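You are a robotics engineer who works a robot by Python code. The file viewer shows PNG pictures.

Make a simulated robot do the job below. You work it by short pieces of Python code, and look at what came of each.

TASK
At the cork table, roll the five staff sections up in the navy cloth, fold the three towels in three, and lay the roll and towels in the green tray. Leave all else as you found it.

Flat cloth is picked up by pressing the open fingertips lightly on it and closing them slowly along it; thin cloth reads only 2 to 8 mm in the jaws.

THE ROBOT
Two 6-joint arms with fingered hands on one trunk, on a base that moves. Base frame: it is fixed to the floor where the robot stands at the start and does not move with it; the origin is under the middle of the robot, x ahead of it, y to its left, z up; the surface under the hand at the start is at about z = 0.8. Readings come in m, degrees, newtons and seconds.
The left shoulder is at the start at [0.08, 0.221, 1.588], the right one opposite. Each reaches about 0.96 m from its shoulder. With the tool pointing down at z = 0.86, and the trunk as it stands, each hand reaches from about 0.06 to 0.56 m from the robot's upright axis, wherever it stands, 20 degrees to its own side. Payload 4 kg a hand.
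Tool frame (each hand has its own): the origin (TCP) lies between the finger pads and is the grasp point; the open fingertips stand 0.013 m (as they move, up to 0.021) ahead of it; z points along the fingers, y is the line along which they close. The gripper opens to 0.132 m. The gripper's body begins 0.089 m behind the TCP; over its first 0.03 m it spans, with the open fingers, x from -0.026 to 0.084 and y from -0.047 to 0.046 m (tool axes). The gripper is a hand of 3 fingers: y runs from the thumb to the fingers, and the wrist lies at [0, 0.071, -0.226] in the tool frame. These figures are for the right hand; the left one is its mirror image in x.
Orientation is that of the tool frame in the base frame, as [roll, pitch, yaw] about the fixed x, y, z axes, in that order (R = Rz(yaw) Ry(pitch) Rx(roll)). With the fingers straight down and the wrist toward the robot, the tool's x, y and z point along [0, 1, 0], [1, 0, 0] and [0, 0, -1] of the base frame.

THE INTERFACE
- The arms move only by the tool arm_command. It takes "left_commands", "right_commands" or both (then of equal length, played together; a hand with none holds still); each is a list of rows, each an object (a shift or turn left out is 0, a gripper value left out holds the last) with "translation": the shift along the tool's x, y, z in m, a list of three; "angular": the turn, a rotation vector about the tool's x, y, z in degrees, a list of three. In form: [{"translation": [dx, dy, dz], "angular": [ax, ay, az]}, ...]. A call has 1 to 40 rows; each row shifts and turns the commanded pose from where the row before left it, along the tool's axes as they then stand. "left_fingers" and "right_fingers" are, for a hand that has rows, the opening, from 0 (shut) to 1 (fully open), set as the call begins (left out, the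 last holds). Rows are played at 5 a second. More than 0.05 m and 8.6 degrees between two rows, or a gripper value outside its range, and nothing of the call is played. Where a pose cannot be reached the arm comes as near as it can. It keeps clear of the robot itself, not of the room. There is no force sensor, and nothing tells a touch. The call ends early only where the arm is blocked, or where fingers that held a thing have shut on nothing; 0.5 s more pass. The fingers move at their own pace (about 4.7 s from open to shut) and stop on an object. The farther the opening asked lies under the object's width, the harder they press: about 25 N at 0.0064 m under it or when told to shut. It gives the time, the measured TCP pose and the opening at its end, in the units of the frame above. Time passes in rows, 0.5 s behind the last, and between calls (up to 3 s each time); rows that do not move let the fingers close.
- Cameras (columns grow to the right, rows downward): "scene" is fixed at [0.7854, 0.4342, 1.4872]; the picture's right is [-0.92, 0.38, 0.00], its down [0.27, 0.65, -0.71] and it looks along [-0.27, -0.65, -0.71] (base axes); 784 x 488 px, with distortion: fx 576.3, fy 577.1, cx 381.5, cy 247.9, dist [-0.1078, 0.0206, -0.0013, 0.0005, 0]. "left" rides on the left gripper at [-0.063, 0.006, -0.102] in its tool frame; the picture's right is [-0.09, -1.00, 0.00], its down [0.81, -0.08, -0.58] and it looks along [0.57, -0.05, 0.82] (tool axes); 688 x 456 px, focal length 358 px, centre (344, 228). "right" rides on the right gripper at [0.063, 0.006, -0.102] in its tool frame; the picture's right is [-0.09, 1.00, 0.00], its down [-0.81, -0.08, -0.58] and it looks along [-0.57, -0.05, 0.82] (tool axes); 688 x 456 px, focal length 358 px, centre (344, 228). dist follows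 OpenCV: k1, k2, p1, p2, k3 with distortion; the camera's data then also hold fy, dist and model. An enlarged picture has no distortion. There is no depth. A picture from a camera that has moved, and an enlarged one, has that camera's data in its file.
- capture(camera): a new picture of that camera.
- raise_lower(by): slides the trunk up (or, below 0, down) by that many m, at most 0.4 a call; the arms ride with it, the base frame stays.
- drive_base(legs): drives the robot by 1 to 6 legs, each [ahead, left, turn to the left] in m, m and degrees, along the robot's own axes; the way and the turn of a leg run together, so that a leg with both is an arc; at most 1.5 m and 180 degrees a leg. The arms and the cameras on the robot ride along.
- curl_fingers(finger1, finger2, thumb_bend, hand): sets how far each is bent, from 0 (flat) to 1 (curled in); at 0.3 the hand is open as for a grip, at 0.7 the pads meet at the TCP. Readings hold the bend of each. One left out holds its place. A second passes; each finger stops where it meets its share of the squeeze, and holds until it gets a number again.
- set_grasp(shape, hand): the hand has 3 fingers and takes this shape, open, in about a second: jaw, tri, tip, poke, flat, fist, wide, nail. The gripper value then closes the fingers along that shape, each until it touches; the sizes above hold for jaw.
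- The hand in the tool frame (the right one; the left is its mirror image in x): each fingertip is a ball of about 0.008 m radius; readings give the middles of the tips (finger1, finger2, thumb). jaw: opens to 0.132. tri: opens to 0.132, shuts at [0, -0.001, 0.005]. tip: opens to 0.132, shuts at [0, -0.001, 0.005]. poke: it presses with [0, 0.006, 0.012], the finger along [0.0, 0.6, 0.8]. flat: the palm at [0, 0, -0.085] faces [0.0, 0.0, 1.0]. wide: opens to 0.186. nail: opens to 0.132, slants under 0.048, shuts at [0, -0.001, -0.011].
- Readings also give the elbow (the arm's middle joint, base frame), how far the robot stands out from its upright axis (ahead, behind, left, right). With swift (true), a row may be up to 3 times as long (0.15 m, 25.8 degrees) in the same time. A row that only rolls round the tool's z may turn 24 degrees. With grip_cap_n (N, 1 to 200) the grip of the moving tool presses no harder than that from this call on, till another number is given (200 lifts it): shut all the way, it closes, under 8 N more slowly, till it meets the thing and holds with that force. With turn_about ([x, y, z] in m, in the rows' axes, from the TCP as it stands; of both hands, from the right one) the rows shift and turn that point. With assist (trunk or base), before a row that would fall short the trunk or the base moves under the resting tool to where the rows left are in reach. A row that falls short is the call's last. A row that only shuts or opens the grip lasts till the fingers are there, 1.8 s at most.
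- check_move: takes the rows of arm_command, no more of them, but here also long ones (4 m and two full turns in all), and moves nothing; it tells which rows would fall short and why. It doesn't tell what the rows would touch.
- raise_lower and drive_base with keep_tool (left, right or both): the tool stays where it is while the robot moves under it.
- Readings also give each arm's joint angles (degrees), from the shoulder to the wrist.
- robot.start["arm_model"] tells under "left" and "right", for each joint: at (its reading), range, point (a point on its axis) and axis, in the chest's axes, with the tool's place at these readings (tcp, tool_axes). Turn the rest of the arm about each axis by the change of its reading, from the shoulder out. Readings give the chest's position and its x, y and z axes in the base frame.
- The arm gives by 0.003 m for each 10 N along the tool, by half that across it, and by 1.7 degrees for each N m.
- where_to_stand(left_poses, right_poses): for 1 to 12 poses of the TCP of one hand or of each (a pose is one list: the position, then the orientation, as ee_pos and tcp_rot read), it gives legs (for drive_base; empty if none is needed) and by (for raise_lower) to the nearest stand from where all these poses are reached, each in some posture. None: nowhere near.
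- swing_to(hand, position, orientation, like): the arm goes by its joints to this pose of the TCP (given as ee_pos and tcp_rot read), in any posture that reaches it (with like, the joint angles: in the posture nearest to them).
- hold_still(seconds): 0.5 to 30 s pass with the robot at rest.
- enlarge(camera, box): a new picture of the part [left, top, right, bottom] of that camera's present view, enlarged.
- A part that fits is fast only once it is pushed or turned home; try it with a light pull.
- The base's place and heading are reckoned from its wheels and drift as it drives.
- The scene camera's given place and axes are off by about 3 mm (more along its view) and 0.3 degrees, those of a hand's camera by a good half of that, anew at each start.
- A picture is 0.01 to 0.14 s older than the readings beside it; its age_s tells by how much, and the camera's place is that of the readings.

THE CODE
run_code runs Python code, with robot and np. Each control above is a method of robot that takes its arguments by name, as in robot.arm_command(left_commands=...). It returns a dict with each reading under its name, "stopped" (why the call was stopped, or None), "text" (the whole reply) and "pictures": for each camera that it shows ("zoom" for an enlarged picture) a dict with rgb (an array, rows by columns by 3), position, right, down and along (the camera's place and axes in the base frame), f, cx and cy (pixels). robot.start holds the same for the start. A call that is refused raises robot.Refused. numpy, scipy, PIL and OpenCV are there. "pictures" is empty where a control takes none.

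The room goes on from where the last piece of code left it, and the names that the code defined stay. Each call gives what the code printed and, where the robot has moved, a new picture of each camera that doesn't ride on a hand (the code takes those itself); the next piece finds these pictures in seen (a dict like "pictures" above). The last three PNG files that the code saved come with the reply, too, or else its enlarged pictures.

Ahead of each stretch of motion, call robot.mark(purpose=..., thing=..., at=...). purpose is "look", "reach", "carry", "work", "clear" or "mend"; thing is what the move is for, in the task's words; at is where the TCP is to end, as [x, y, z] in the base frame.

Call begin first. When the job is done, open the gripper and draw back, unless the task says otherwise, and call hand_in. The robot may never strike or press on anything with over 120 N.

Request:
begin()

```text
The code runs in /workdir/runs/start0.
time_s: 0.0
left_ee_pos: [0.6085, -0.031, 1.0451]
left_tcp_rot: [-179.9, -0.1, 90.0]
left_width: 0.1319
left_shape: jaw
left_bend: [0.3, 0.3, 0.3]
left_fingertips: [[-0.0119, 0.074, 0.0051], [0.0125, 0.0746, 0.0053], [-0.0003, -0.075, 0.0039]]
left_joint angles: [-22.8, 54.0, 0.0, 21.1, 15.5, -112.0, 23.8]
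left_elbow: [0.38, 0.095, 1.398]
right_ee_pos: [0.4299, -0.4838, 0.9302]
right_tcp_rot: [-179.9, -0.1, 90.0]
right_width: 0.1319
right_shape: jaw
right_bend: [0.3, 0.3, 0.3]
right_fingertips: [[0.0119, 0.0737, 0.0049], [-0.0118, 0.0747, 0.0045], [0.0006, -0.0745, 0.0044]]
right_joint angles: [32.1, 19.3, 0.0, 62.2, -22.1, -115.1, -35.4]
right_elbow: [0.215, -0.306, 1.246]
trunk travel left (down, up): [-0.84, 0.0]
robot x, y, heading: [0.0012, 0.0051, 0.0]
stands out: [0.74, 0.29, 0.31, 0.54]
chest position: [0.0049, -0.0022, 1.5874]
chest axes: [[1.0, 0.0, -0.0031], [0.0, 1.0, 0.0014], [0.0031, -0.0014, 1.0]]
at 0 s; pictures: scene
```

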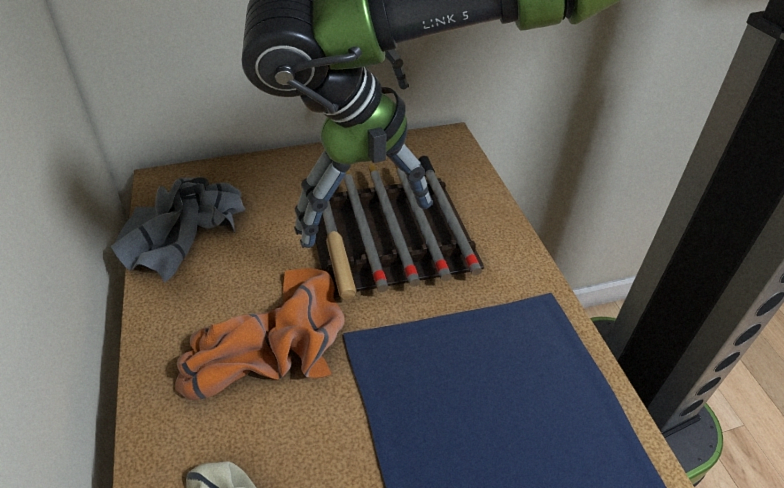

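```python
from PIL import Image
import json
def save(p,name):
    Image.fromarray(p['rgb']).save(name)
print({k:v for k,v in robot.start.items() if k not in('pictures',)})
P={}
for c in ['scene','left','right']:
    r=robot.capture(camera=c)
    p=r['pictures'][c]; P[c]=p
    print(c,{k:v for k,v in p.items() if k!='rgb'})
    save(p,c+'0.png')
```

```text
{'stopped': None, 'text': 'time_s: 0.0\nleft_ee_pos: [0.6085, -0.031, 1.0451]\nleft_tcp_rot: [-179.9, -0.1, 90.0]\nleft_width: 0.1319\nleft_shape: jaw\nleft_bend: [0.3, 0.3, 0.3]\nleft_fingertips: [[-0.0119, 0.074, 0.0051], [0.0125, 0.0746, 0.0053], [-0.0003, -0.075, 0.0039]]\nleft_joint angles: [-22.8, 54.0, 0.0, 21.1, 15.5, -112.0, 23.8]\nleft_elbow: [0.38, 0.095, 1.398]\nright_ee_pos: [0.4299, -0.4838, 0.9302]\nright_tcp_rot: [-179.9, -0.1, 90.0]\nright_width: 0.1319\nright_shape: jaw\nright_bend: [0.3, 0.3, 0.3]\nright_fingertips: [[0.0119, 0.0737, 0.0049], [-0.0118, 0.0747, 0.0045], [0.0006, -0.0745, 0.0044]]\nright_joint angles: [32.1, 19.3, 0.0, 62.2, -22.1, -115.1, -35.4]\nright_elbow: [0.215, -0.306, 1.246]\ntrunk travel left (down, up): [-0.84, 0.0]\nrobot x, y, heading: [0.0012, 0.0051, 0.0]\nstands out: [0.74, 0.29, 0.31, 0.54]\nchest position: [0.0049, -0.0022, 1.5874]\nchest axes: [[1.0, 0.0, -0.0031], [0.0, 1.0, 0.0014], [0.0031, -0.0014, 1.0]]', 'time_s': 0.0, 'left_ee_pos': [0.6085, -0.031, 1.0451], 'left_tcp_rot': [-179.9, -0.1, 90.0], 'left_width': 0.1319, 'left_shape': 'jaw', 'left_bend': [0.3, 0.3, 0.3], 'left_fingertips': [[-0.0119, 0.074, 0.0051], [0.0125, 0.0746, 0.0053], [-0.0003, -0.075, 0.0039]], 'left_joint angles': [-22.8, 54.0, 0.0, 21.1, 15.5, -112.0, 23.8], 'left_elbow': [0.38, 0.095, 1.398], 'right_ee_pos': [0.4299, -0.4838, 0.9302], 'right_tcp_rot': [-179.9, -0.1, 90.0], 'right_width':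 0.1319, 'right_shape': 'jaw', 'right_bend': [0.3, 0.3, 0.3], 'right_fingertips': [[0.0119, 0.0737, 0.0049], [-0.0118, 0.0747, 0.0045], [0.0006, -0.0745, 0.0044]], 'right_joint angles': [32.1, 19.3, 0.0, 62.2, -22.1, -115.1, -35.4], 'right_elbow': [0.215, -0.306, 1.246], 'trunk travel left (down, up)': [-0.84, 0.0], 'robot x, y, heading': [0.0012, 0.0051, 0.0], 'stands out': [0.74, 0.29, 0.31, 0.54], 'chest position': [0.0049, -0.0022, 1.5874], 'chest axes': [[1.0, 0.0, -0.0031], [0.0, 1.0, 0.0014], [0.0031, -0.0014, 1.0]], 'arm_model': {'left': {'at': [-22.81, 53.96, 0.0, 21.12, 15.54, -112.0, 23.83], 'range': [[-107.0, 107.0], [-66.0, 124.0], [0.0, 0.0], [2.0, 147.0], [-164.0, 164.0], [-115.0, 115.0], [-172.0, 172.0]], 'point': [[0.0748, 0.2232, 0.1037], [0.0751, 0.223, 0.0001], [0.1592, 0.1877, -0.0658], [0.3758, 0.0966, -0.1888], [0.4645, 0.0593, -0.2533], [0.6718, -0.0279, -0.3124], [0.627, -0.028, -0.3662]], 'axis': [[-0.0031, 0.0014, 1.0], [-0.3876, -0.9218, 0.0001], [0.0, 0.0, 0.0], [-0.3876, -0.9218, 0.0001], [-0.8915, 0.3749, 0.2543], [-0.3107, -0.9145, 0.2592], [0.6396, 0.0006, 0.7687]], 'slides': [False, False, False, False, False, False, False], 'tcp': [0.602, -0.0281, -0.5383], 'tool_axes': [[0.0, 1.0, -0.0008], [1.0, 0.0, 0.0042], [0.0042, -0.0008, -1.0]]}, 'right': {'at': [32.09, 19.32, 0.0, 62.17, -22.08, -115.08, -35.43], 'range': [[-107.0, 107.0], [-66.0, 124.0], [0.0, 0.0], [2.0, 147.0], [-164.0, 164.0], [-115.0, 115.0], [-172.0, 172.0]], 'point': [[0.0748, -0.2185, 0.1043], [0.0751, -0.2186, 0.0007], [0.107, -0.2386, -0.1054], [0.2116, -0.3041, -0.3401], [0.2987, -0.3587, -0.3935], [0.4937, -0.4809, -0.4271], [0.449, -0.481, -0.481]], 'axis': [[0.0031, -0.0014, -1.0], [-0.5313, -0.8472, -0.0005], [0.0, 0.0, 0.0], [-0.5313, -0.8472, -0.0005], [0.8383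, -0.5257, -0.1447], [-0.4463, -0.8141, 0.3716], [-0.6389, -0.0008, -0.7693]], 'slides': [False, False, False, False, False, False, False], 'tcp': [0.4241, -0.4812, -0.6531], 'tool_axes': [[0.0005, 1.0, -0.0015], [1.0, -0.0005, 0.0051], [0.0051, -0.0015, -1.0]]}}}
scene {'position': array([0.7854, 0.4342, 1.4872]), 'right': array([-0.9237,  0.3832,  0.    ]), 'down': array([ 0.2708,  0.6528, -0.7075]), 'along': array([-0.2711, -0.6535, -0.7067]), 'f': 576.3, 'cx': 381.5, 'cy': 247.9, 'fy': 577.1, 'dist': array([-0.1078,  0.0206, -0.0013,  0.0005,  0.    ]), 'model': 'radial', 'age_s': 0.034}
left {'position': array([ 0.6142, -0.0939,  1.1476]), 'right': array([-0.9958, -0.0915,  0.001 ]), 'down': array([-0.0742,  0.8146,  0.5753]), 'along': array([-0.0534,  0.5728, -0.8179]), 'f': 358.0, 'cx': 344.0, 'cy': 228.0, 'age_s': 0.024}
right {'position': array([ 0.4358, -0.421 ,  1.0322]), 'right': array([ 9.955e-01, -9.470e-02, -3.000e-04]), 'down': array([-0.0773, -0.814 ,  0.5757]), 'along': array([-0.0548, -0.573 , -0.8177]), 'f': 358.0, 'cx': 344.0, 'cy': 228.0, 'age_s': 0.038}
at 0 s; pictures: scene0.png, left0.png, right0.png
```

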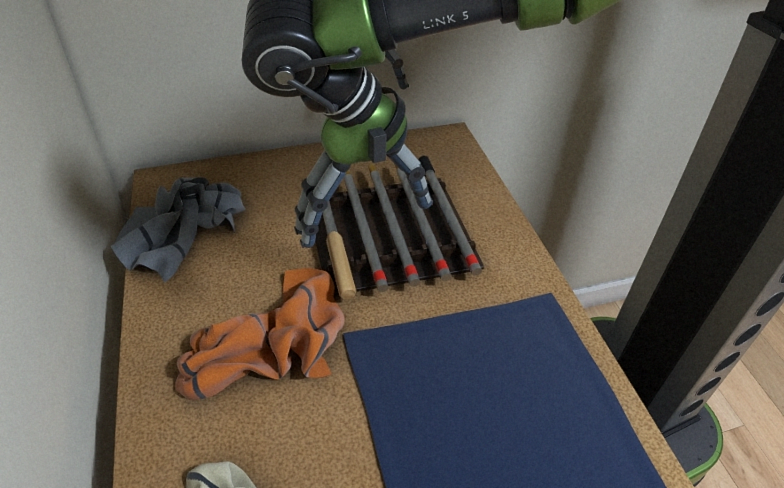

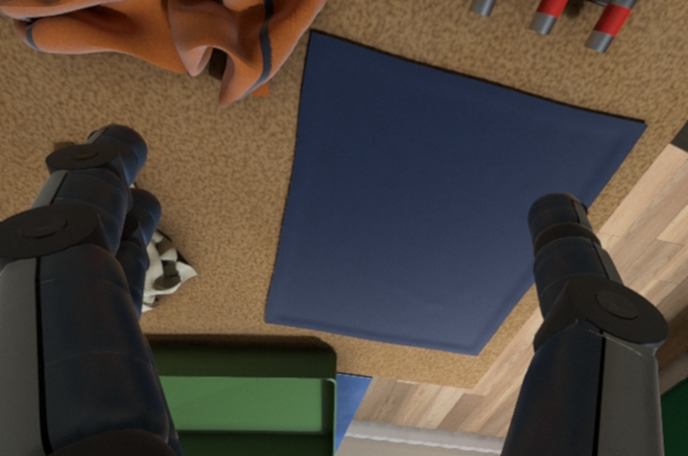

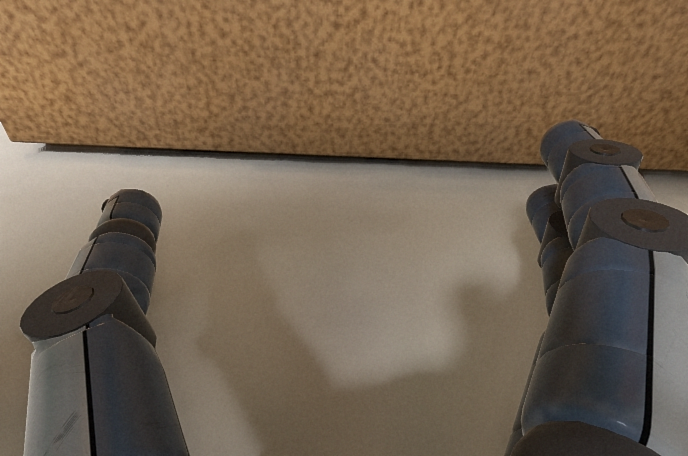

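```python
import cv2
from scipy.spatial.transform import Rotation as Rot
def proj(p,X):
    X=np.asarray(X,float); d=X-p['position']
    z=d@p['along']; x=d@p['right']/z; y=d@p['down']/z
    if p.get('dist') is not None:
        k1,k2,p1,p2,k3=p['dist']; r2=x*x+y*y; s=1+k1*r2+k2*r2**2+k3*r2**3
        x,y=x*s+2*p1*x*y+p2*(r2+2*x*x), y*s+p1*(r2+2*y*y)+2*p2*x*y
    u=p['cx']+p['f']*x; v=p['cy']+p.get('fy',p['f'])*y
    u=np.where(z>0.01,u,-1e4)
    return np.stack([u,v],-1)
def ray(p,u,v):
    x=(u-p['cx'])/p['f']; y=(v-p['cy'])/p.get('fy',p['f'])
    if p.get('dist') is not None:
        q=cv2.undistortPoints(np.array([[[x,y]]],float),np.eye(3),np.array(p['dist'],float))[0,0]; x,y=q
    d=p['along']+x*p['right']+y*p['down']; return d/np.linalg.norm(d)
def hit(p,u,v,z=0.8):
    d=ray(p,u,v); return p['position']+d*(z-p['position'][2])/d[2]
def tri(obs):
    A=np.zeros((3,3));b=np.zeros(3)
    for p,u,v in obs:
        d=ray(p,u,v);M=np.eye(3)-np.outer(d,d);A+=M;b+=M@p['position']
    X=np.linalg.solve(A,b)
    return X,[float(np.linalg.norm(np.cross(X-p['position'],ray(p,u,v)))) for p,u,v in obs]
def topview(p,name=None,xr=(0.2,1.05),yr=(-0.65,0.65),z=0.8,s=900,grid=0.05):
    # up = +x, left = +y
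    xs=np.arange(xr[1],xr[0],-1/s); ys=np.arange(yr[1],yr[0],-1/s)
    X=np.stack(list(np.meshgrid(xs,ys,indexing='ij'))+[np.full((len(xs),len(ys)),z)],-1)
    uv=proj(p,X).astype(np.float32)
    im=cv2.remap(p['rgb'],uv[...,0],uv[...,1],cv2.INTER_CUBIC)
    im=np.ascontiguousarray(im)
    if grid:
        ov=im.copy()
        for x in np.arange(np.ceil(xr[0]/grid)*grid,xr[1],grid):
            r=int(round((xr[1]-x)*s)); cv2.line(ov,(0,r),(im.shape[1],r),(255,255,255),1); cv2.putText(im,'%.2f'%x,(2,r-2),0,0.4,(255,255,0),1);cv2.putText(ov,'%.2f'%x,(2,r-2),0,0.4,(255,255,0),1)
        for y in np.arange(np.ceil(yr[0]/grid)*grid,yr[1],grid):
            c=int(round((yr[1]-y)*s)); cv2.line(ov,(c,0),(c,im.shape[0]),(255,255,255),1); cv2.putText(im,'%.2f'%y,(c+2,12),0,0.35,(255,255,0),1);cv2.putText(ov,'%.2f'%y,(c+2,12),0,0.35,(255,255,0),1)
        im=cv2.addWeighted(im,0.8,ov,0.2,0)
    if name: Image.fromarray(im).save(name)
    return im
topview(P['scene'],'ts.png'); topview(P['left'],'tl.png')
print(tri([(P['scene'],344,334),(P['left'],311,30)]))
print(tri([(P['scene'],552,294),(P['left'],645,122)]))
z=robot.enlarge(camera='scene',box=[290,140,510,320])['pictures']['zoom']; save(z,'z.png'); Z0=z
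```

```text
(array([ 0.64012887, -0.05475382,  0.80216364]), [0.001874448876272334, 0.001874448876272305])
(array([ 0.31075333, -0.00424209,  0.79999829]), [0.001798289513110304, 0.0017982895131101679])
at 0 s; pictures: ts.png, tl.png, z.png
```

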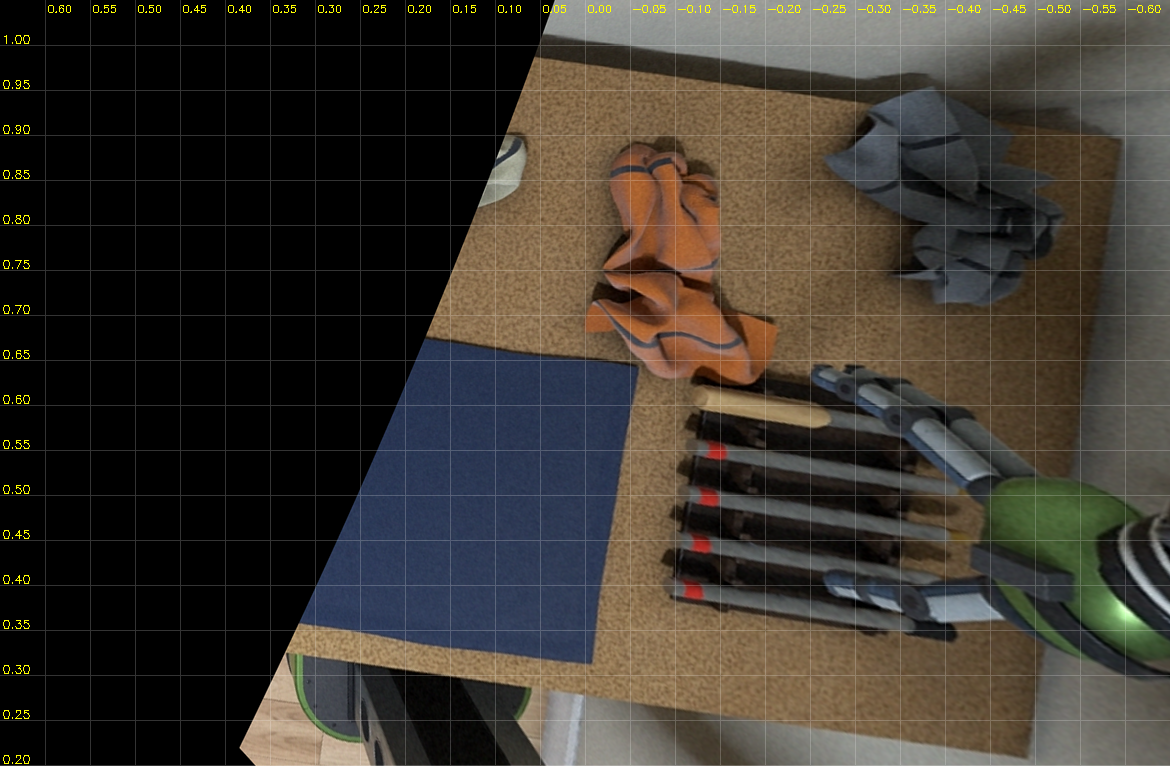

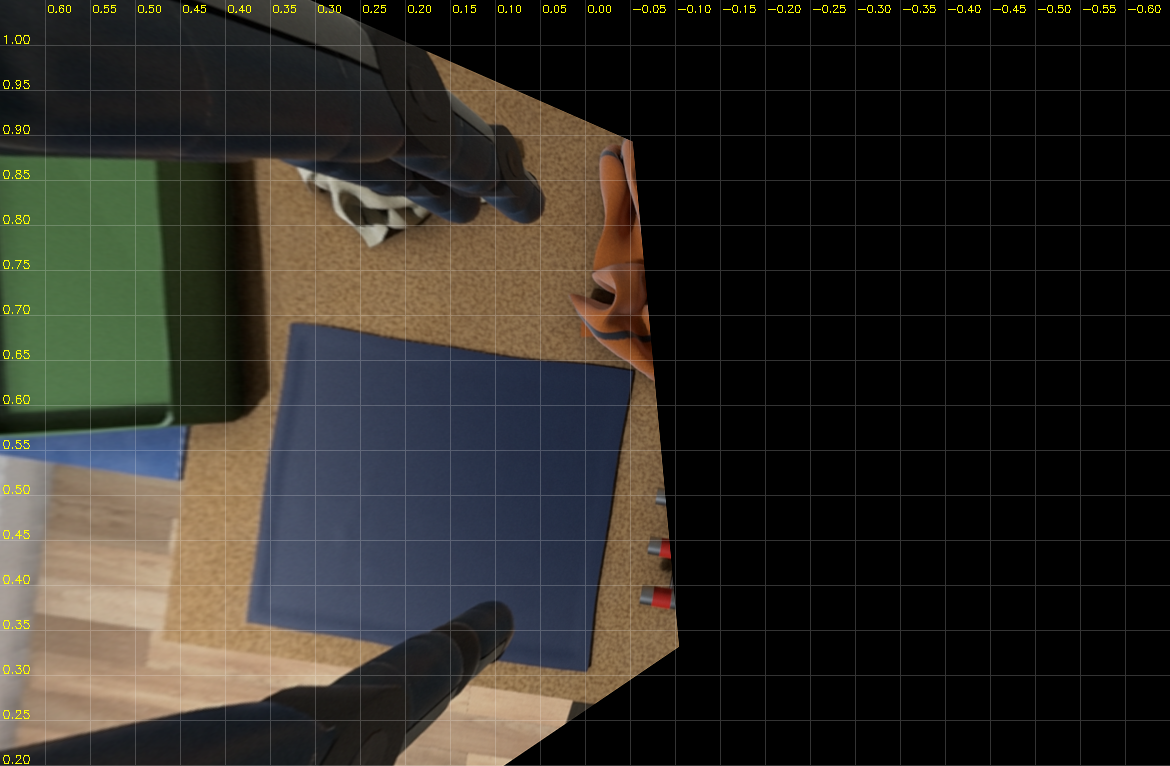

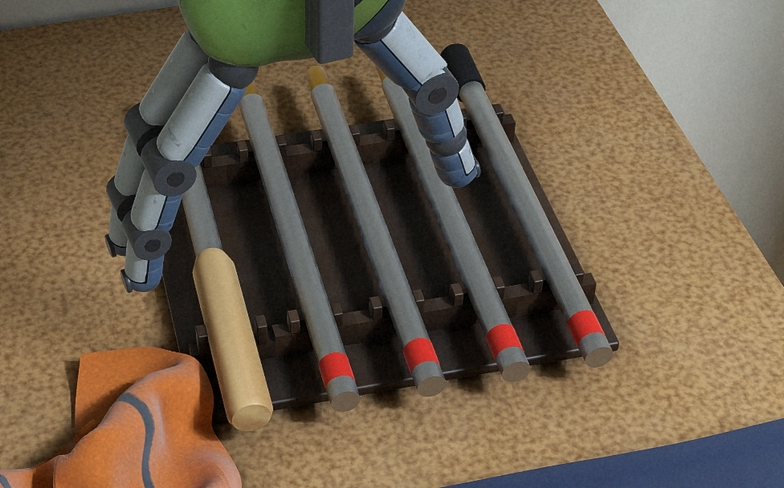

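```python
def zoom(cam,box,name):
    z=robot.enlarge(camera=cam,box=box)['pictures']['zoom']; save(z,name); return z
Z1=zoom('left',[110,200,500,456],'z1.png')
Z2=zoom('scene',[150,250,370,410],'z2.png')
Z3=zoom('scene',[90,160,270,290],'z3.png')
```

```text
at 0 s; pictures: z1.png, z2.png, z3.png
```

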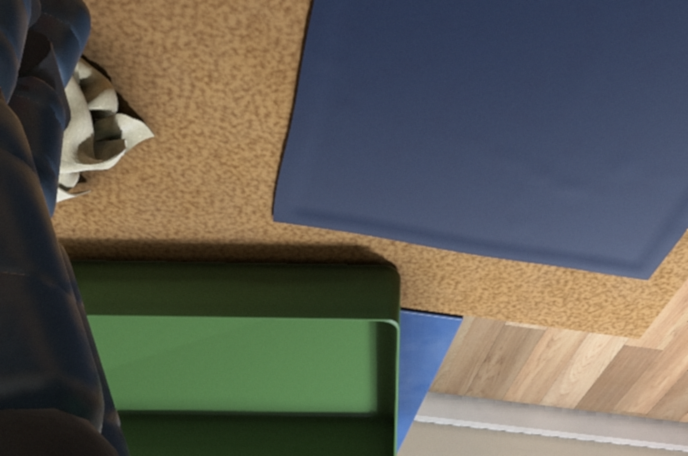

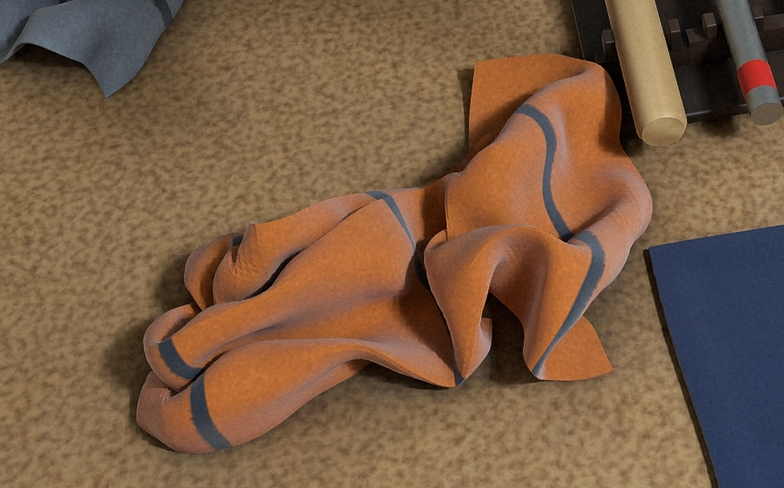

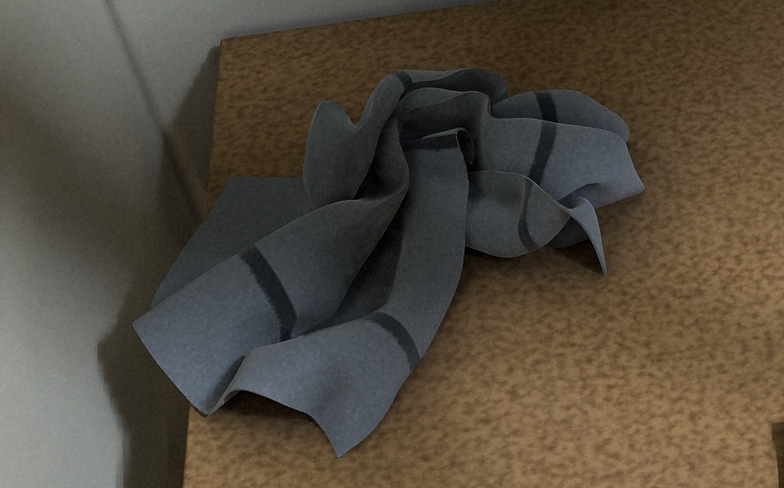

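```python
AM=robot.start['arm_model']
def rotm(ax,deg):
    ax=np.asarray(ax,float);n=np.linalg.norm(ax)
    if n<1e-6: return np.eye(3)
    ax=ax/n;a=np.radians(deg);K=np.array([[0,-ax[2],ax[1]],[ax[2],0,-ax[0]],[-ax[1],ax[0],0]])
    return np.eye(3)+np.sin(a)*K+(1-np.cos(a))*K@K
def fk(h,q,full=False):
    m=AM[h];R=np.eye(3);t=np.zeros(3);pts=[];axs=[]
    for i in range(7):
        p=np.array(m['point'][i]);pts.append(R@p+t);axs.append(R@np.array(m['axis'][i]))
        Ri=rotm(m['axis'][i],q[i]-m['at'][i]);ti=p-Ri@p
        t=R@ti+t;R=R@Ri
    P_=R@np.array(m['tcp'])+t;Rt=R@np.array(m['tool_axes']).T
    return (P_,Rt,np.array(pts),np.array(axs)) if full else (P_,Rt)
IDX=[0,1,3,4,5,6]
def ik(h,pos,R,q0,it=60):
    q=np.array(q0,float);rg=np.array(AM[h]['range'])
    for k in range(it):
        p,Rt,pts,axs=fk(h,q,True)
        e=np.r_[pos-p,0.3*Rot.from_matrix(R@Rt.T).as_rotvec()]
        if np.linalg.norm(e)<2e-4: break
        J=np.array([np.r_[np.cross(axs[i],p-pts[i]),0.3*axs[i]] for i in IDX]).T
        dq=np.degrees(np.linalg.solve(J.T@J+1e-5*np.eye(6),J.T@e))
        mx=np.abs(dq).max()
        if mx>20:dq*=20/mx
        q[IDX]+=dq;q=np.clip(q,rg[:,0],rg[:,1])
    return q,np.linalg.norm(e)
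def Rdown(yaw,tilt=0,side=0):
    # yaw: direction of tool y (thumb->fingers) in the base plane; tilt: fingertips lean toward +tool y ; side: toward +tool x
    R=Rot.from_euler('xyz',[180,0,90+yaw],degrees=True).as_matrix()
    return R@rotm([1,0,0],-tilt)@rotm([0,1,0],side)
print(Rdown(0).round(2))
for h in ['left','right']:
    m=AM[h];pt=np.array(m['point']);print(h,[round(np.linalg.norm(pt[a]-pt[b]),3) for a,b in[(1,3),(3,5),(5,6)]])
S=P['scene'];L=P['left'];Rr=P['right']
print('table corners',hit(S,135,170),hit(S,465,123),hit(L,472,388),hit(S,692,487),hit(S,113,487))
print('right cam edge',hit(Rr,12,142),hit(Rr,680,171))
print('baseboard right',hit(S,580,308,0),hit(S,622,299,0))
print('baseboard left',hit(L,350,421,0),hit(L,500,436,0))
for z in (0.1,0.15,0.2,0.25): print(z,'col',hit(S,660,430,z),hit(S,612,350,z),hit(S,700,408,z),'base',hit(S,722,440,z),hit(S,700,478,z),hit(S,600,318,z))
```

```text
[[ 0.  1.  0.]
 [ 1. -0. -0.]
 [ 0.  0. -1.]]
left [np.float64(0.377), np.float64(0.344), np.float64(0.07)]
right [np.float64(0.377), np.float64(0.344), np.float64(0.07)]
table corners [ 0.8932489  -0.59334388  0.8       ] [ 0.20745613 -0.48573813  0.8       ] [0.33967888 0.46689429 0.8       ] [0.32770908 0.33212279 0.8       ] [0.98651605 0.05654098 0.8       ]
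right cam edge [ 0.2026978  -0.49136949  0.8       ] [ 0.66345329 -0.55687166  0.8       ]
baseboard right [-0.28981112 -0.42327931  0.        ] [-0.44874976 -0.39805306  0.        ]
baseboard left [0.36536865 2.18988898 0.        ] [-0.64555168  2.29580413  0.        ]
0.1 col [-0.16828461  0.06872703  0.1       ] [-0.21054817 -0.19551379  0.1       ] [-0.31745743  0.06403017  0.1       ] base [-0.30423793  0.16382548  0.1       ] [-0.17404787  0.21884757  0.1       ] [-0.25164666 -0.30789216  0.1       ]
0.15 col [-0.13391017  0.08190008  0.15      ] [-0.17465038 -0.17281649  0.15      ] [-0.27770623  0.07737251  0.15      ] base [-0.26496321  0.17357082  0.15      ] [-0.13946569  0.22660969  0.15      ] [-0.21426752 -0.28114432  0.15      ]
0.2 col [-0.09953572  0.09507312  0.2       ] [-0.1387526  -0.15011919  0.2       ] [-0.23795502  0.09071485  0.2       ] base [-0.22568848  0.18331615  0.2       ] [-0.10488352  0.23437182  0.2       ] [-0.17688839 -0.25439648  0.2       ]
0.25 col [-0.06516128  0.10824617  0.25      ] [-0.10285481 -0.1274219   0.25      ] [-0.19820382  0.10405719  0.25      ] base [-0.18641376  0.19306148  0.25      ] [-0.07030134  0.24213395  0.25      ] [-0.13950926 -0.22764863  0.25      ]
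at 0 s; pictures: none, as the robot has not moved
```

```python
def solve(h,pos_c,R,seeds=None):
    sg=1 if h=='left' else -1
    sols=[]
    if seeds is None:
        seeds=[[0,b,0,c,d,e,f] for b,c in[(30,60)] for d in(0,120,-120) for e in(-70,70) for f in(0,120,-120)]
    for s in seeds:
        q,e=ik(h,pos_c,R,s,40)
        if e<1e-3 and not any(np.abs(q-o).max()<3 for o in sols): sols.append(q)
    return sols
np.set_printoptions(precision=3,suppress=True,linewidth=160)
for dz in (0,-0.15,-0.3):
  for (yaw,tilt) in [(0,0),(0,20),(0,40),(90,0),(-90,0),(180,0),(180,-20)]:
    out=[]
    for x in (0.3,0.4,0.5,0.6,0.7,0.8,0.9):
        s=solve('left',np.array([x,0.2,0.81-1.5874-dz]),Rdown(yaw,tilt),seeds=[[0,30,0,60,0,-70,f] for f in (0,120,-120)])
        out.append('%.1f:%s'%(x,'/'.join('%d,%d,%d'%(q[4],q[5],q[6]) for q in s) if s else '-'))
    print(dz,yaw,tilt,' '.join(out))
```

```text
0 0 0 0.3:2,-105,4 0.4:2,-102,2 0.5:- 0.6:- 0.7:- 0.8:- 0.9:-
0 0 20 0.3:1,-85,5 0.4:1,-87,3 0.5:0,-83,2 0.6:- 0.7:- 0.8:- 0.9:-
0 0 40 0.3:0,-59,9 0.4:0,-63,5 0.5:0,-63,3 0.6:0,-55,2 0.7:- 0.8:- 0.9:-
0 90 0 0.3:39,-78,64 0.4:40,-76,67 0.5:42,-70,64 0.6:- 0.7:- 0.8:- 0.9:-
0 -90 0 0.3:-36,-84,-57 0.4:-38,-80,-62 0.5:-40,-73,-59 0.6:- 0.7:- 0.8:- 0.9:-
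0 180 0 0.3:-14,-22,-160 0.4:-7,-25,-169 0.5:- 0.6:-7,-13,-170 0.7:- 0.8:- 0.9:-
0 180 -20 0.3:58,15,130/-121,-15,-49 0.4:59,7,123/-120,-7,-56 0.5:65,4,117/-114,-4,-62 0.6:22,7,159/-157,-7,-20 0.7:- 0.8:- 0.9:-
-0.15 0 0 0.3:- 0.4:- 0.5:- 0.6:1,-107,2 0.7:- 0.8:- 0.9:-
-0.15 0 20 0.3:2,-110,6 0.4:1,-113,4 0.5:1,-112,3 0.6:0,-106,2 0.7:- 0.8:- 0.9:-
-0.15 0 40 0.3:0,-81,9 0.4:0,-88,5 0.5:0,-90,3 0.6:0,-88,2 0.7:0,-80,2 0.8:- 0.9:-
-0.15 90 0 0.3:39,-97,80 0.4:39,-97,84 0.5:39,-94,85 0.6:39,-88,81 0.7:- 0.8:- 0.9:-
-0.15 -90 0 0.3:-37,-104,-72 0.4:-39,-101,-78 0.5:-39,-98,-80 0.6:-39,-90,-77 0.7:- 0.8:- 0.9:-
-0.15 180 0 0.3:-7,-44,-168 0.4:- 0.5:- 0.6:- 0.7:- 0.8:- 0.9:-
-0.15 180 -20 0.3:-46,-18,-127 0.4:-16,-21,-160 0.5:-9,-25,-169 0.6:- 0.7:- 0.8:- 0.9:-
-0.3 0 0 0.3:- 0.4:- 0.5:- 0.6:- 0.7:- 0.8:- 0.9:-
-0.3 0 20 0.3:- 0.4:- 0.5:- 0.6:- 0.7:- 0.8:- 0.9:-
-0.3 0 40 0.3:0,-106,9 0.4:0,-114,5 0.5:- 0.6:0,-113,2 0.7:0,-106,2 0.8:0,-93,2 0.9:-
-0.3 90 0 0.3:- 0.4:- 0.5:43,-113,102 0.6:42,-107,98 0.7:40,-97,90 0.8:- 0.9:-
-0.3 -90 0 0.3:- 0.4:- 0.5:- 0.6:-42,-110,-94 0.7:-40,-99,-86 0.8:- 0.9:-
-0.3 180 0 0.3:-5,-70,-171 0.4:- 0.5:- 0.6:- 0.7:- 0.8:- 0.9:-
-0.3 180 -20 0.3:-22,-36,-153 0.4:-8,-45,-170 0.5:- 0.6:- 0.7:- 0.8:- 0.9:-
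at 0 s; pictures: none, as the robot has not moved
```

```python
from scipy.interpolate import CubicSpline, PchipInterpolator
from scipy.spatial.transform import Slerp
ST={}
CMD={}
def eul(R): return Rot.from_matrix(R).as_euler('xyz',degrees=True)
def meas(h): return np.array(ST[h+'_ee_pos']),Rot.from_euler('xyz',ST[h+'_tcp_rot'],degrees=True).as_matrix()
def upd(r):
    ST.update({k:v for k,v in r.items() if k not in('pictures','text')}); return r
def sync(hs=('left','right')):
    for h in hs: CMD[h]=meas(h)
upd(robot.start); sync()
def show():
    print('t',ST['time_s'],'stopped',ST.get('stopped'),'base',ST['robot x, y, heading'],'chest z',ST['chest position'][2])
    for h in('left','right'):
        p,R=meas(h);print(' ',h,p.round(4),ST[h+'_tcp_rot'],'w',ST[h+'_width'],'q',ST[h+'_joint angles'],'err',((p-CMD[h][0])*1000).round(1))
def dense(h,wps,n=400):
    # wps: list of (pos,R or None); smooth curve through them, parameter = waypoint index scaled by length
    ps=[CMD[h][0]];Rs=[CMD[h][1]]
    for w in wps:
        ps.append(np.array(w[0],float) if w[0] is not None else ps[-1]);Rs.append(w[1] if len(w)>1 and w[1] is not None else Rs[-1])
    return np.array(ps),Rot.from_matrix(np.array(Rs))
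def plan(left=None,right=None,v=0.18,w=30,n=None,ease=True,linear=False):
    W={h:x for h,x in(('left',left),('right',right)) if x}
    D={h:dense(h,x) for h,x in W.items()}
    ks={len(x) for x in W.values()}
    def segT(h):
        ps,Rs=D[h];return np.maximum(np.maximum(np.linalg.norm(np.diff(ps,axis=0),axis=1)/v,np.degrees((Rs[:-1].inv()*Rs[1:]).magnitude())/w),1e-3)
    T={h:segT(h) for h in W}
    if len(ks)==1:
        m=np.max([T[h] for h in W],axis=0);T={h:m for h in W}
    tot=max(t.sum() for t in T.values())
    N=n or max(2,int(np.ceil(tot*5*(1.15 if ease else 1)))+(1 if ease else 0))
    while True:
        s=np.arange(1,N+1)/N
        if ease:
            a=min(0.5,2.0/N);vm=1/(1-a)
            s=np.where(s<a,vm*s*s/(2*a),np.where(s>1-a,1-vm*(1-s)**2/(2*a),vm*(s-a/2)))
        out={}
        for h in W:
            ps,Rs=D[h];k=np.r_[0,np.cumsum(T[h])];k/=k[-1];k[-1]=1
            sc=np.clip(s,0,1)
            pp=np.stack([np.interp(sc,k,ps[:,i]) for i in range(3)],1) if linear or len(k)==2 else PchipInterpolator(k,ps)(sc)
            RR=Slerp(k,Rs)(sc).as_matrix()
            out[h]=list(zip(pp,RR))
        ok=all(np.linalg.norm(r['translation'])<0.0495 and np.linalg.norm(r['angular'])<8.5 for h in W for r in torows(h,out[h]))
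        if ok: return out
        N+=1
def torows(h,poses,start=None):
    p,R=start or CMD[h];rows=[]
    for p2,R2 in poses:
        rows.append({'translation':(R.T@(p2-p)).tolist(),'angular':Rot.from_matrix(R.T@R2).as_rotvec(degrees=True).tolist()});p,R=p2,R2
    return rows
def chest(): return np.array(ST['chest position']),np.array(ST['chest axes']).T
def simq(pl,verbose=True,ch=None,q0=None):
    c,A=ch or chest();res={}
    for h,poses in pl.items():
        q=np.array((q0 or {}).get(h,ST[h+'_joint angles']),float);Q=[];E=[];EL=[]
        for p,R in poses:
            q,e=ik(h,A.T@(p-c),A.T@R,q);Q.append(q.copy());E.append(e);EL.append(fk(h,q,True)[2][[3,5]]@A.T+c)
        Q=np.array(Q);res[h]=(Q,np.array(E),np.array(EL))
        if verbose: print(h,'n',len(Q),'maxerr %.4f@%d'%(max(E),int(np.argmax(E))),'qmin',Q.min(0).round(),'qmax',Q.max(0).round(),'maxstep',np.abs(np.diff(Q,axis=0)).max().round() if len(Q)>1 else 0,'end elbow/wrist',EL[-1].round(2).tolist())
    return res
def check(pl):
    n=len(next(iter(pl.values())));step=max(1,int(np.ceil(n/40)))
    kw={h+'_commands':torows(h,(p[step-1::step]+([p[-1]] if n%step else []))[:40]) for h,p in pl.items()}
    r=robot.check_move(**kw);print(r['text'][:900]);return r
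def run(pl,lf=None,rf=None,pre=0,post=0,quiet=False,**kw):
    pl={h:[CMD[h]]*pre+list(p)+[p[-1]]*post for h,p in pl.items()}
    n=len(next(iter(pl.values())));i=0
    while i<n:
        a={h+'_commands':torows(h,p[i:i+40]) for h,p in pl.items()}
        if i==0:
            if lf is not None:a['left_fingers']=float(np.clip(lf/0.132,0,1))
            if rf is not None:a['right_fingers']=float(np.clip(rf/0.132,0,1))
        r=upd(robot.arm_command(**a,**kw))
        for h,p in pl.items(): CMD[h]=p[min(i+40,n)-1]
        if r['stopped']:
            print('STOPPED',r['stopped']);print(r['text'][:600]);sync(list(pl));break
        i+=40
    if not quiet: show()
    return r
def hold(hs,n): return {h:[CMD[h]]*n for h in hs}
def cap(c,name=None):
    p=robot.capture(camera=c)['pictures'][c]
    if name: save(p,name)
    return p
def campose(h,p,R):
    sg=-1 if h=='left' else 1
    c=P[h];p0,R0=np.array(robot.start[h+'_ee_pos']),Rot.from_euler('xyz',robot.start[h+'_tcp_rot'],degrees=True).as_matrix()
    return dict(position=p+R@R0.T@(c['position']-p0),right=R@R0.T@c['right'],down=R@R0.T@c['down'],along=R@R0.T@c['along'],f=358.,cx=344.,cy=228.)
for a,b in [((Z0,344,400),(L,484,8)),((Z0,430,384),(L,542,26)),((Z0,515,370),(L,597,43)),((Z0,598,356),(L,597,43)),((Z0,515,370),(L,542,26)),((Z0,430,384),(L,484,8))]: print(tri([a,b]))
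print(hit(L,680,140,0.2),hit(L,680,140,0.0))
pw=np.array([0.24,0.43,1.13]);Rw=Rdown(-75,15,15)
pl=plan(left=[(pw,Rw)],v=0.22);simq(pl);check(pl)
cp=campose('left',pw,Rw);print(cp['position'],cp['along'])
for nm,X in dict(tray1=[0.58,0.40,0.8],tray2=[1.0,0.65,0.85],white=[0.85,0.2,0.8],corner=[0.34,0.467,0.8],floor=[0.4,0.2,0],floor2=[0.4,0.45,0]).items(): print(nm,proj(cp,X))
```

```text
(array([ 0.543, -0.085,  0.851]), [0.02748225809674148, 0.027482258096741433])
(array([ 0.499, -0.076,  0.857]), [0.0251855310442191, 0.02518553104421909])
(array([ 0.455, -0.069,  0.858]), [0.022893048566949847, 0.02289304856694991])
(array([ 0.414, -0.069,  0.832]), [0.0030903394431086822, 0.003090339443108645])
(array([ 0.463, -0.077,  0.833]), [0.0035701845766089105, 0.0035701845766089838])
(array([ 0.512, -0.085,  0.834]), [0.004155256444623315, 0.004155256444623527])
[-0.345  0.19   0.2  ] [-0.547  0.249  0.   ]
left n 17 maxerr 0.2120@5 qmin [ -23.  -24.    0.   28.  -32. -115. -130.] qmax [ 60.  51.   0. 142.  15. -92.  23.] maxstep 21.0 end elbow/wrist [[0.03, 0.13, 1.23], [0.19, 0.4, 1.36]]
left hand would fall short: row 1, 2, 3, 4, 5, 6, 7, 8, 9, 10, 11, 12, 13, 14, 15, 16, 17 (row 1: joint 5 at its end (1 is at the shoulder); short by 0.004 m and 0.0 degrees; another posture of the arm reaches the last pose; with assist the robot looks for a place from which the rows are in reach)
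left fingertips at the last pose, as now bent (base frame): [[0.246, 0.358, 1.142], [0.268, 0.366, 1.148], [0.22, 0.501, 1.108]]
[0.152 0.423 1.211] [ 0.768  0.085 -0.635]
tray1 [315.102 184.483]
tray2 [353.481 347.756]
white [198.072 223.829]
corner [424.98   75.669]
floor [365.792 -88.356]
floor2 [449.059 -41.614]
at 0 s; pictures: scene
```

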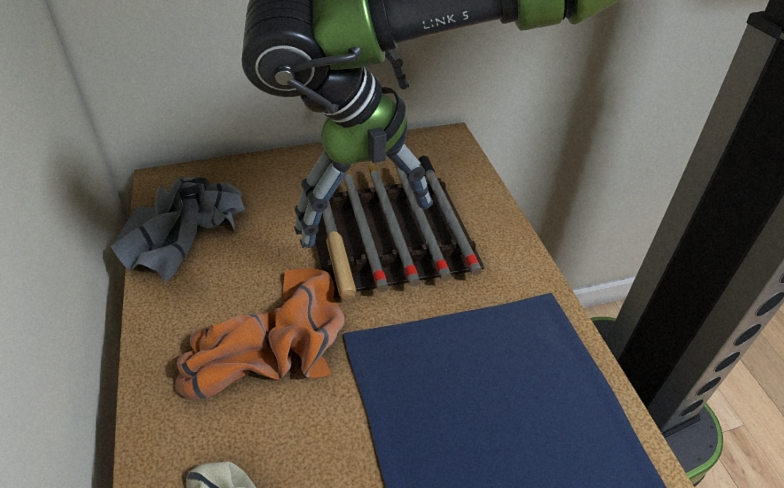

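```python
def ikw(h,p,R,q0=None,ch=None):
    c,A=ch or chest()
    return ik(h,A.T@(np.array(p)-c),A.T@R,ST[h+'_joint angles'] if q0 is None else q0,150)
def fkw(h,q,ch=None):
    c,A=ch or chest();p,R=fk(h,q);return A@p+c,A@R
def jwps(h,p,R,k=10,q0=None,qs=None,ps=None):
    # waypoints along a joint-space line from the present command to (p,R)
    qa=np.array(ST[h+'_joint angles'],float) if qs is None else qs
    qb,e=ikw(h,p,R,qa if q0 is None else q0)
    assert e<1e-3,('no ik',e,qb)
    d0=(CMD[h][0] if ps is None else ps)-fkw(h,qa)[0]
    out=[]
    for s in np.arange(1,k+1)/k:
        pp,RR=fkw(h,qa+(qb-qa)*s);out.append((pp+d0*(1-s),RR))
    out[-1]=(np.array(p,float),R)
    return out
for pw,Rw in [([0.22,0.47,1.05],Rdown(-60,20,0)),([0.22,0.47,1.05],Rdown(-75,25,0)),([0.22,0.47,1.05],Rdown(-70,30,5)),([0.2,0.5,1.0],Rdown(-70,20,5)),([0.22,0.52,1.08],Rdown(-80,30,5))]:
    q,e=ikw('left',pw,Rw,[50,0,0,90,0,-90,-60]);cp=campose('left',np.array(pw),Rw);print(q.round(),round(e,4),cp['position'],cp['along'])
    print([ (nm,proj(cp,X).round().tolist()) for nm,X in dict(tray1=[0.58,0.40,0.8],tray2=[1.0,0.65,0.85],white=[0.85,0.2,0.8],corner=[0.34,0.467,0.8],floor=[0.4,0.2,0],floor2=[0.4,0.45,0]).items()])
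```

```text
[  63.  -13.    0.  121.  -17.  -97. -126.] 0.0 [0.151 0.465 1.148] [ 0.61   0.085 -0.787]
[('tray1', [232.0, 245.0]), ('tray2', [241.0, 438.0]), ('white', [98.0, 256.0]), ('corner', [360.0, 165.0]), ('floor', [362.0, 15.0]), ('floor2', [427.0, 73.0])]
[  65.  -10.    0.  118.  -10.  -97. -142.] 0.0001 [0.149 0.491 1.145] [ 0.629 -0.141 -0.764]
[('tray1', [298.0, 287.0]), ('tray2', [337.0, 489.0]), ('white', [187.0, 314.0]), ('corner', [403.0, 185.0]), ('floor', [396.0, 51.0]), ('floor2', [471.0, 89.0])]
[  70.  -10.    0.  118.   -3.  -98. -138.] 0.0 [0.138 0.487 1.137] [ 0.718 -0.099 -0.689]
[('tray1', [303.0, 247.0]), ('tray2', [319.0, 433.0]), ('white', [195.0, 257.0]), ('corner', [418.0, 163.0]), ('floor', [435.0, 8.0]), ('floor2', [508.0, 59.0])]
[  71.  -13.    0.  113.  -10.  -82. -139.] 0.0001 [0.123 0.502 1.093] [ 0.675  0.019 -0.738]
[('tray1', [228.0, 268.0]), ('tray2', [277.0, 450.0]), ('white', [116.0, 288.0]), ('corner', [329.0, 174.0]), ('floor', [349.0, 2.0]), ('floor2', [425.0, 52.0])]
[  72.   -1.    0.  113.   -1. -102. -150.] 0.0 [0.142 0.551 1.167] [ 0.69  -0.222 -0.689]
[('tray1', [317.0, 247.0]), ('tray2', [361.0, 443.0]), ('white', [224.0, 278.0]), ('corner', [404.0, 142.0]), ('floor', [424.0, 22.0]), ('floor2', [502.0, 57.0])]
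at 0 s; pictures: none, as the robot has not moved
```

```python
pw=np.array([0.22,0.50,1.10]);Rw=Rdown(-70,30,5)
wp=jwps('left',pw,Rw,10,q0=[70,-10,0,118,-3,-98,-138])
pl=plan(left=wp,v=0.22,w=35);simq(pl);print(np.array([p for p,R in pl['left']])[::3].round(2));c=check(pl)
if 'short' not in c['text'].split('\n')[0] or True:
    if 'would fall short' not in c['text']:
        robot.mark(purpose='look',thing='green tray and cork table',at=pw.tolist())
        run(pl,lf=0.09)
        L1=cap('left','l1.png'); S1=cap('scene')
        topview(L1,'tl.png',xr=(0.2,1.15),yr=(-0.3,0.9))
```

```text
left n 24 maxerr 0.0018@0 qmin [ -22.   -4.    0.   18.   -3. -112. -140.] qmax [  72.   55.    0.  120.   15. -106.   22.] maxstep 9.0 end elbow/wrist [[0.08, 0.23, 1.21], [0.18, 0.54, 1.33]]
[[ 0.61 -0.02  1.04]
 [ 0.66  0.07  1.03]
 [ 0.67  0.19  1.03]
 [ 0.64  0.3   1.04]
 [ 0.57  0.39  1.05]
 [ 0.48  0.46  1.06]
 [ 0.37  0.49  1.08]
 [ 0.26  0.5   1.09]]
every row is in reach
left fingertips at the last pose, as now bent (base frame): [[0.229, 0.435, 1.133], [0.251, 0.444, 1.135], [0.196, 0.561, 1.06]]
t 6.2 stopped None base [0.0012, 0.0051, 0.0] chest z 1.5874
  left [0.217 0.502 1.101] [149.8, -4.3, 22.4] w 0.092 q [73.0, -3.4, 0.0, 120.2, -2.9, -106.5, -141.2] err [-2.7  1.9  1.2]
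  right [ 0.43  -0.483  0.931] [-179.9, -0.1, 90.0] w 0.1319 q [32.0, 19.7, 0.0, 61.4, -22.0, -114.9, -35.3] err [-0.2  1.   0.6]
at 6 s; pictures: scene, l1.png, tl.png
```

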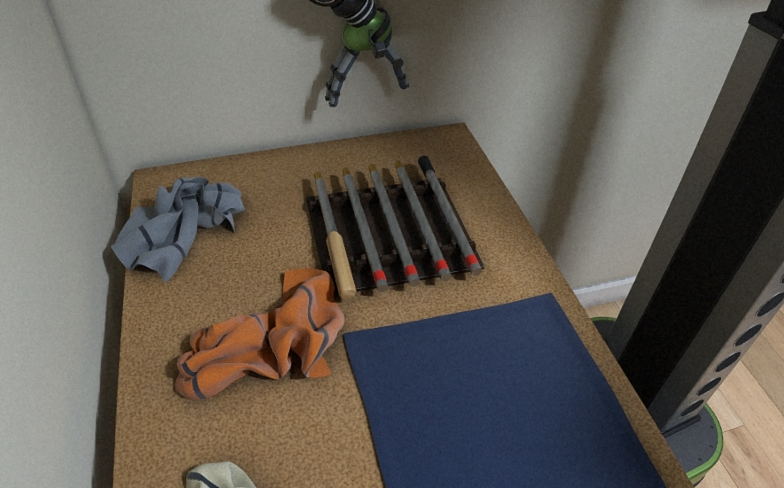

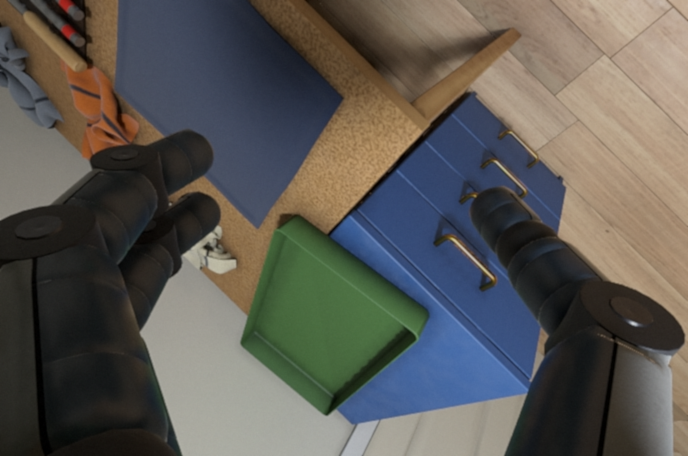

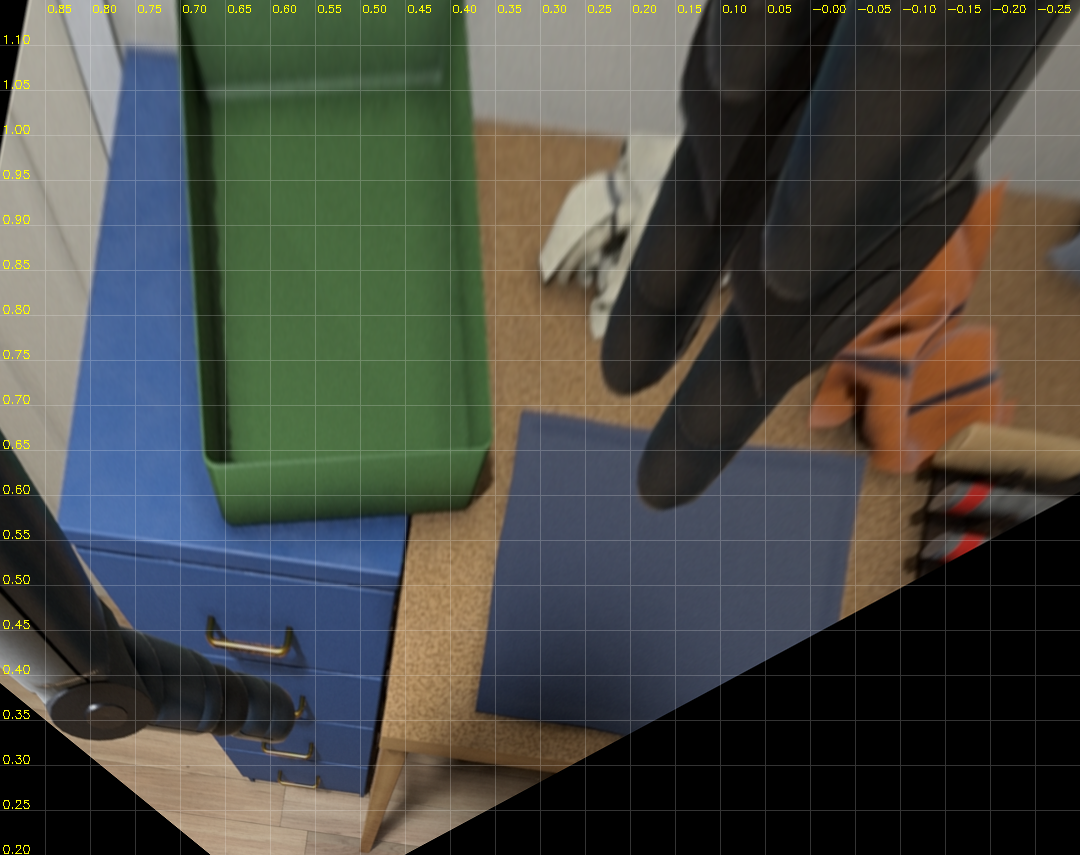

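```python
print('cloth corners',tri([(L,265,322),(L1,258,228)]),tri([(L,478,355),(L1,343,99)]))
print('tray rim corner near-right',tri([(L,335,380),(L1,276,229)]))
for z in (0.85,0.86): print(z,[hit(L1,*uv,z).round(3).tolist() for uv in [(276,229),(419,338),(327,414),(241,343)]])
print('tray foot',[hit(L1,*uv,0.8).round(3).tolist() for uv in [(298,214),(428,311),(258,331),(332,392)]])
print('leg foot',hit(L1,518,35,0),'table corner',hit(L1,428,124,0.8),'chest',hit(L1,471,92,0),hit(L1,565,183,0),hit(L1,527,393,0.8),hit(L1,329,236,.8))
Z4=zoom('scene',[290,140,510,320],'z1.png')
topview(Z4,'ts.png',xr=(0.33,0.68),yr=(-0.43,-0.02),z=0.833,s=2400,grid=0.02)
Z5=zoom('left',[0,0,160,110],'z2.png')
```

```text
cloth corners (array([0.689, 0.323, 0.802]), [0.0011414995493980171, 0.0011414995493979965]) (array([0.36 , 0.373, 0.802]), [0.0006789764188354407, 0.000678976418835416])
tray rim corner near-right (array([0.584, 0.379, 0.854]), [0.00039793371681400735, 0.00039793371681385485])
0.85 [[0.589, 0.377, 0.85], [0.571, 0.653, 0.85], [1.027, 0.679, 0.85], [1.05, 0.408, 0.85]]
0.86 [[0.576, 0.382, 0.86], [0.558, 0.649, 0.86], [1.0, 0.674, 0.86], [1.023, 0.411, 0.86]]
tray foot [[0.585, 0.383, 0.8], [0.567, 0.646, 0.8], [1.046, 0.419, 0.8], [1.03, 0.661, 0.8]]
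leg foot [0.351 0.458 0.   ] table corner [0.322 0.478 0.8  ] chest [0.541 0.447 0.   ] [0.595 0.85  0.   ] [0.57  0.837 0.8  ] [0.578 0.448 0.8  ]
at 6 s; pictures: z1.png, ts.png, z2.png
```

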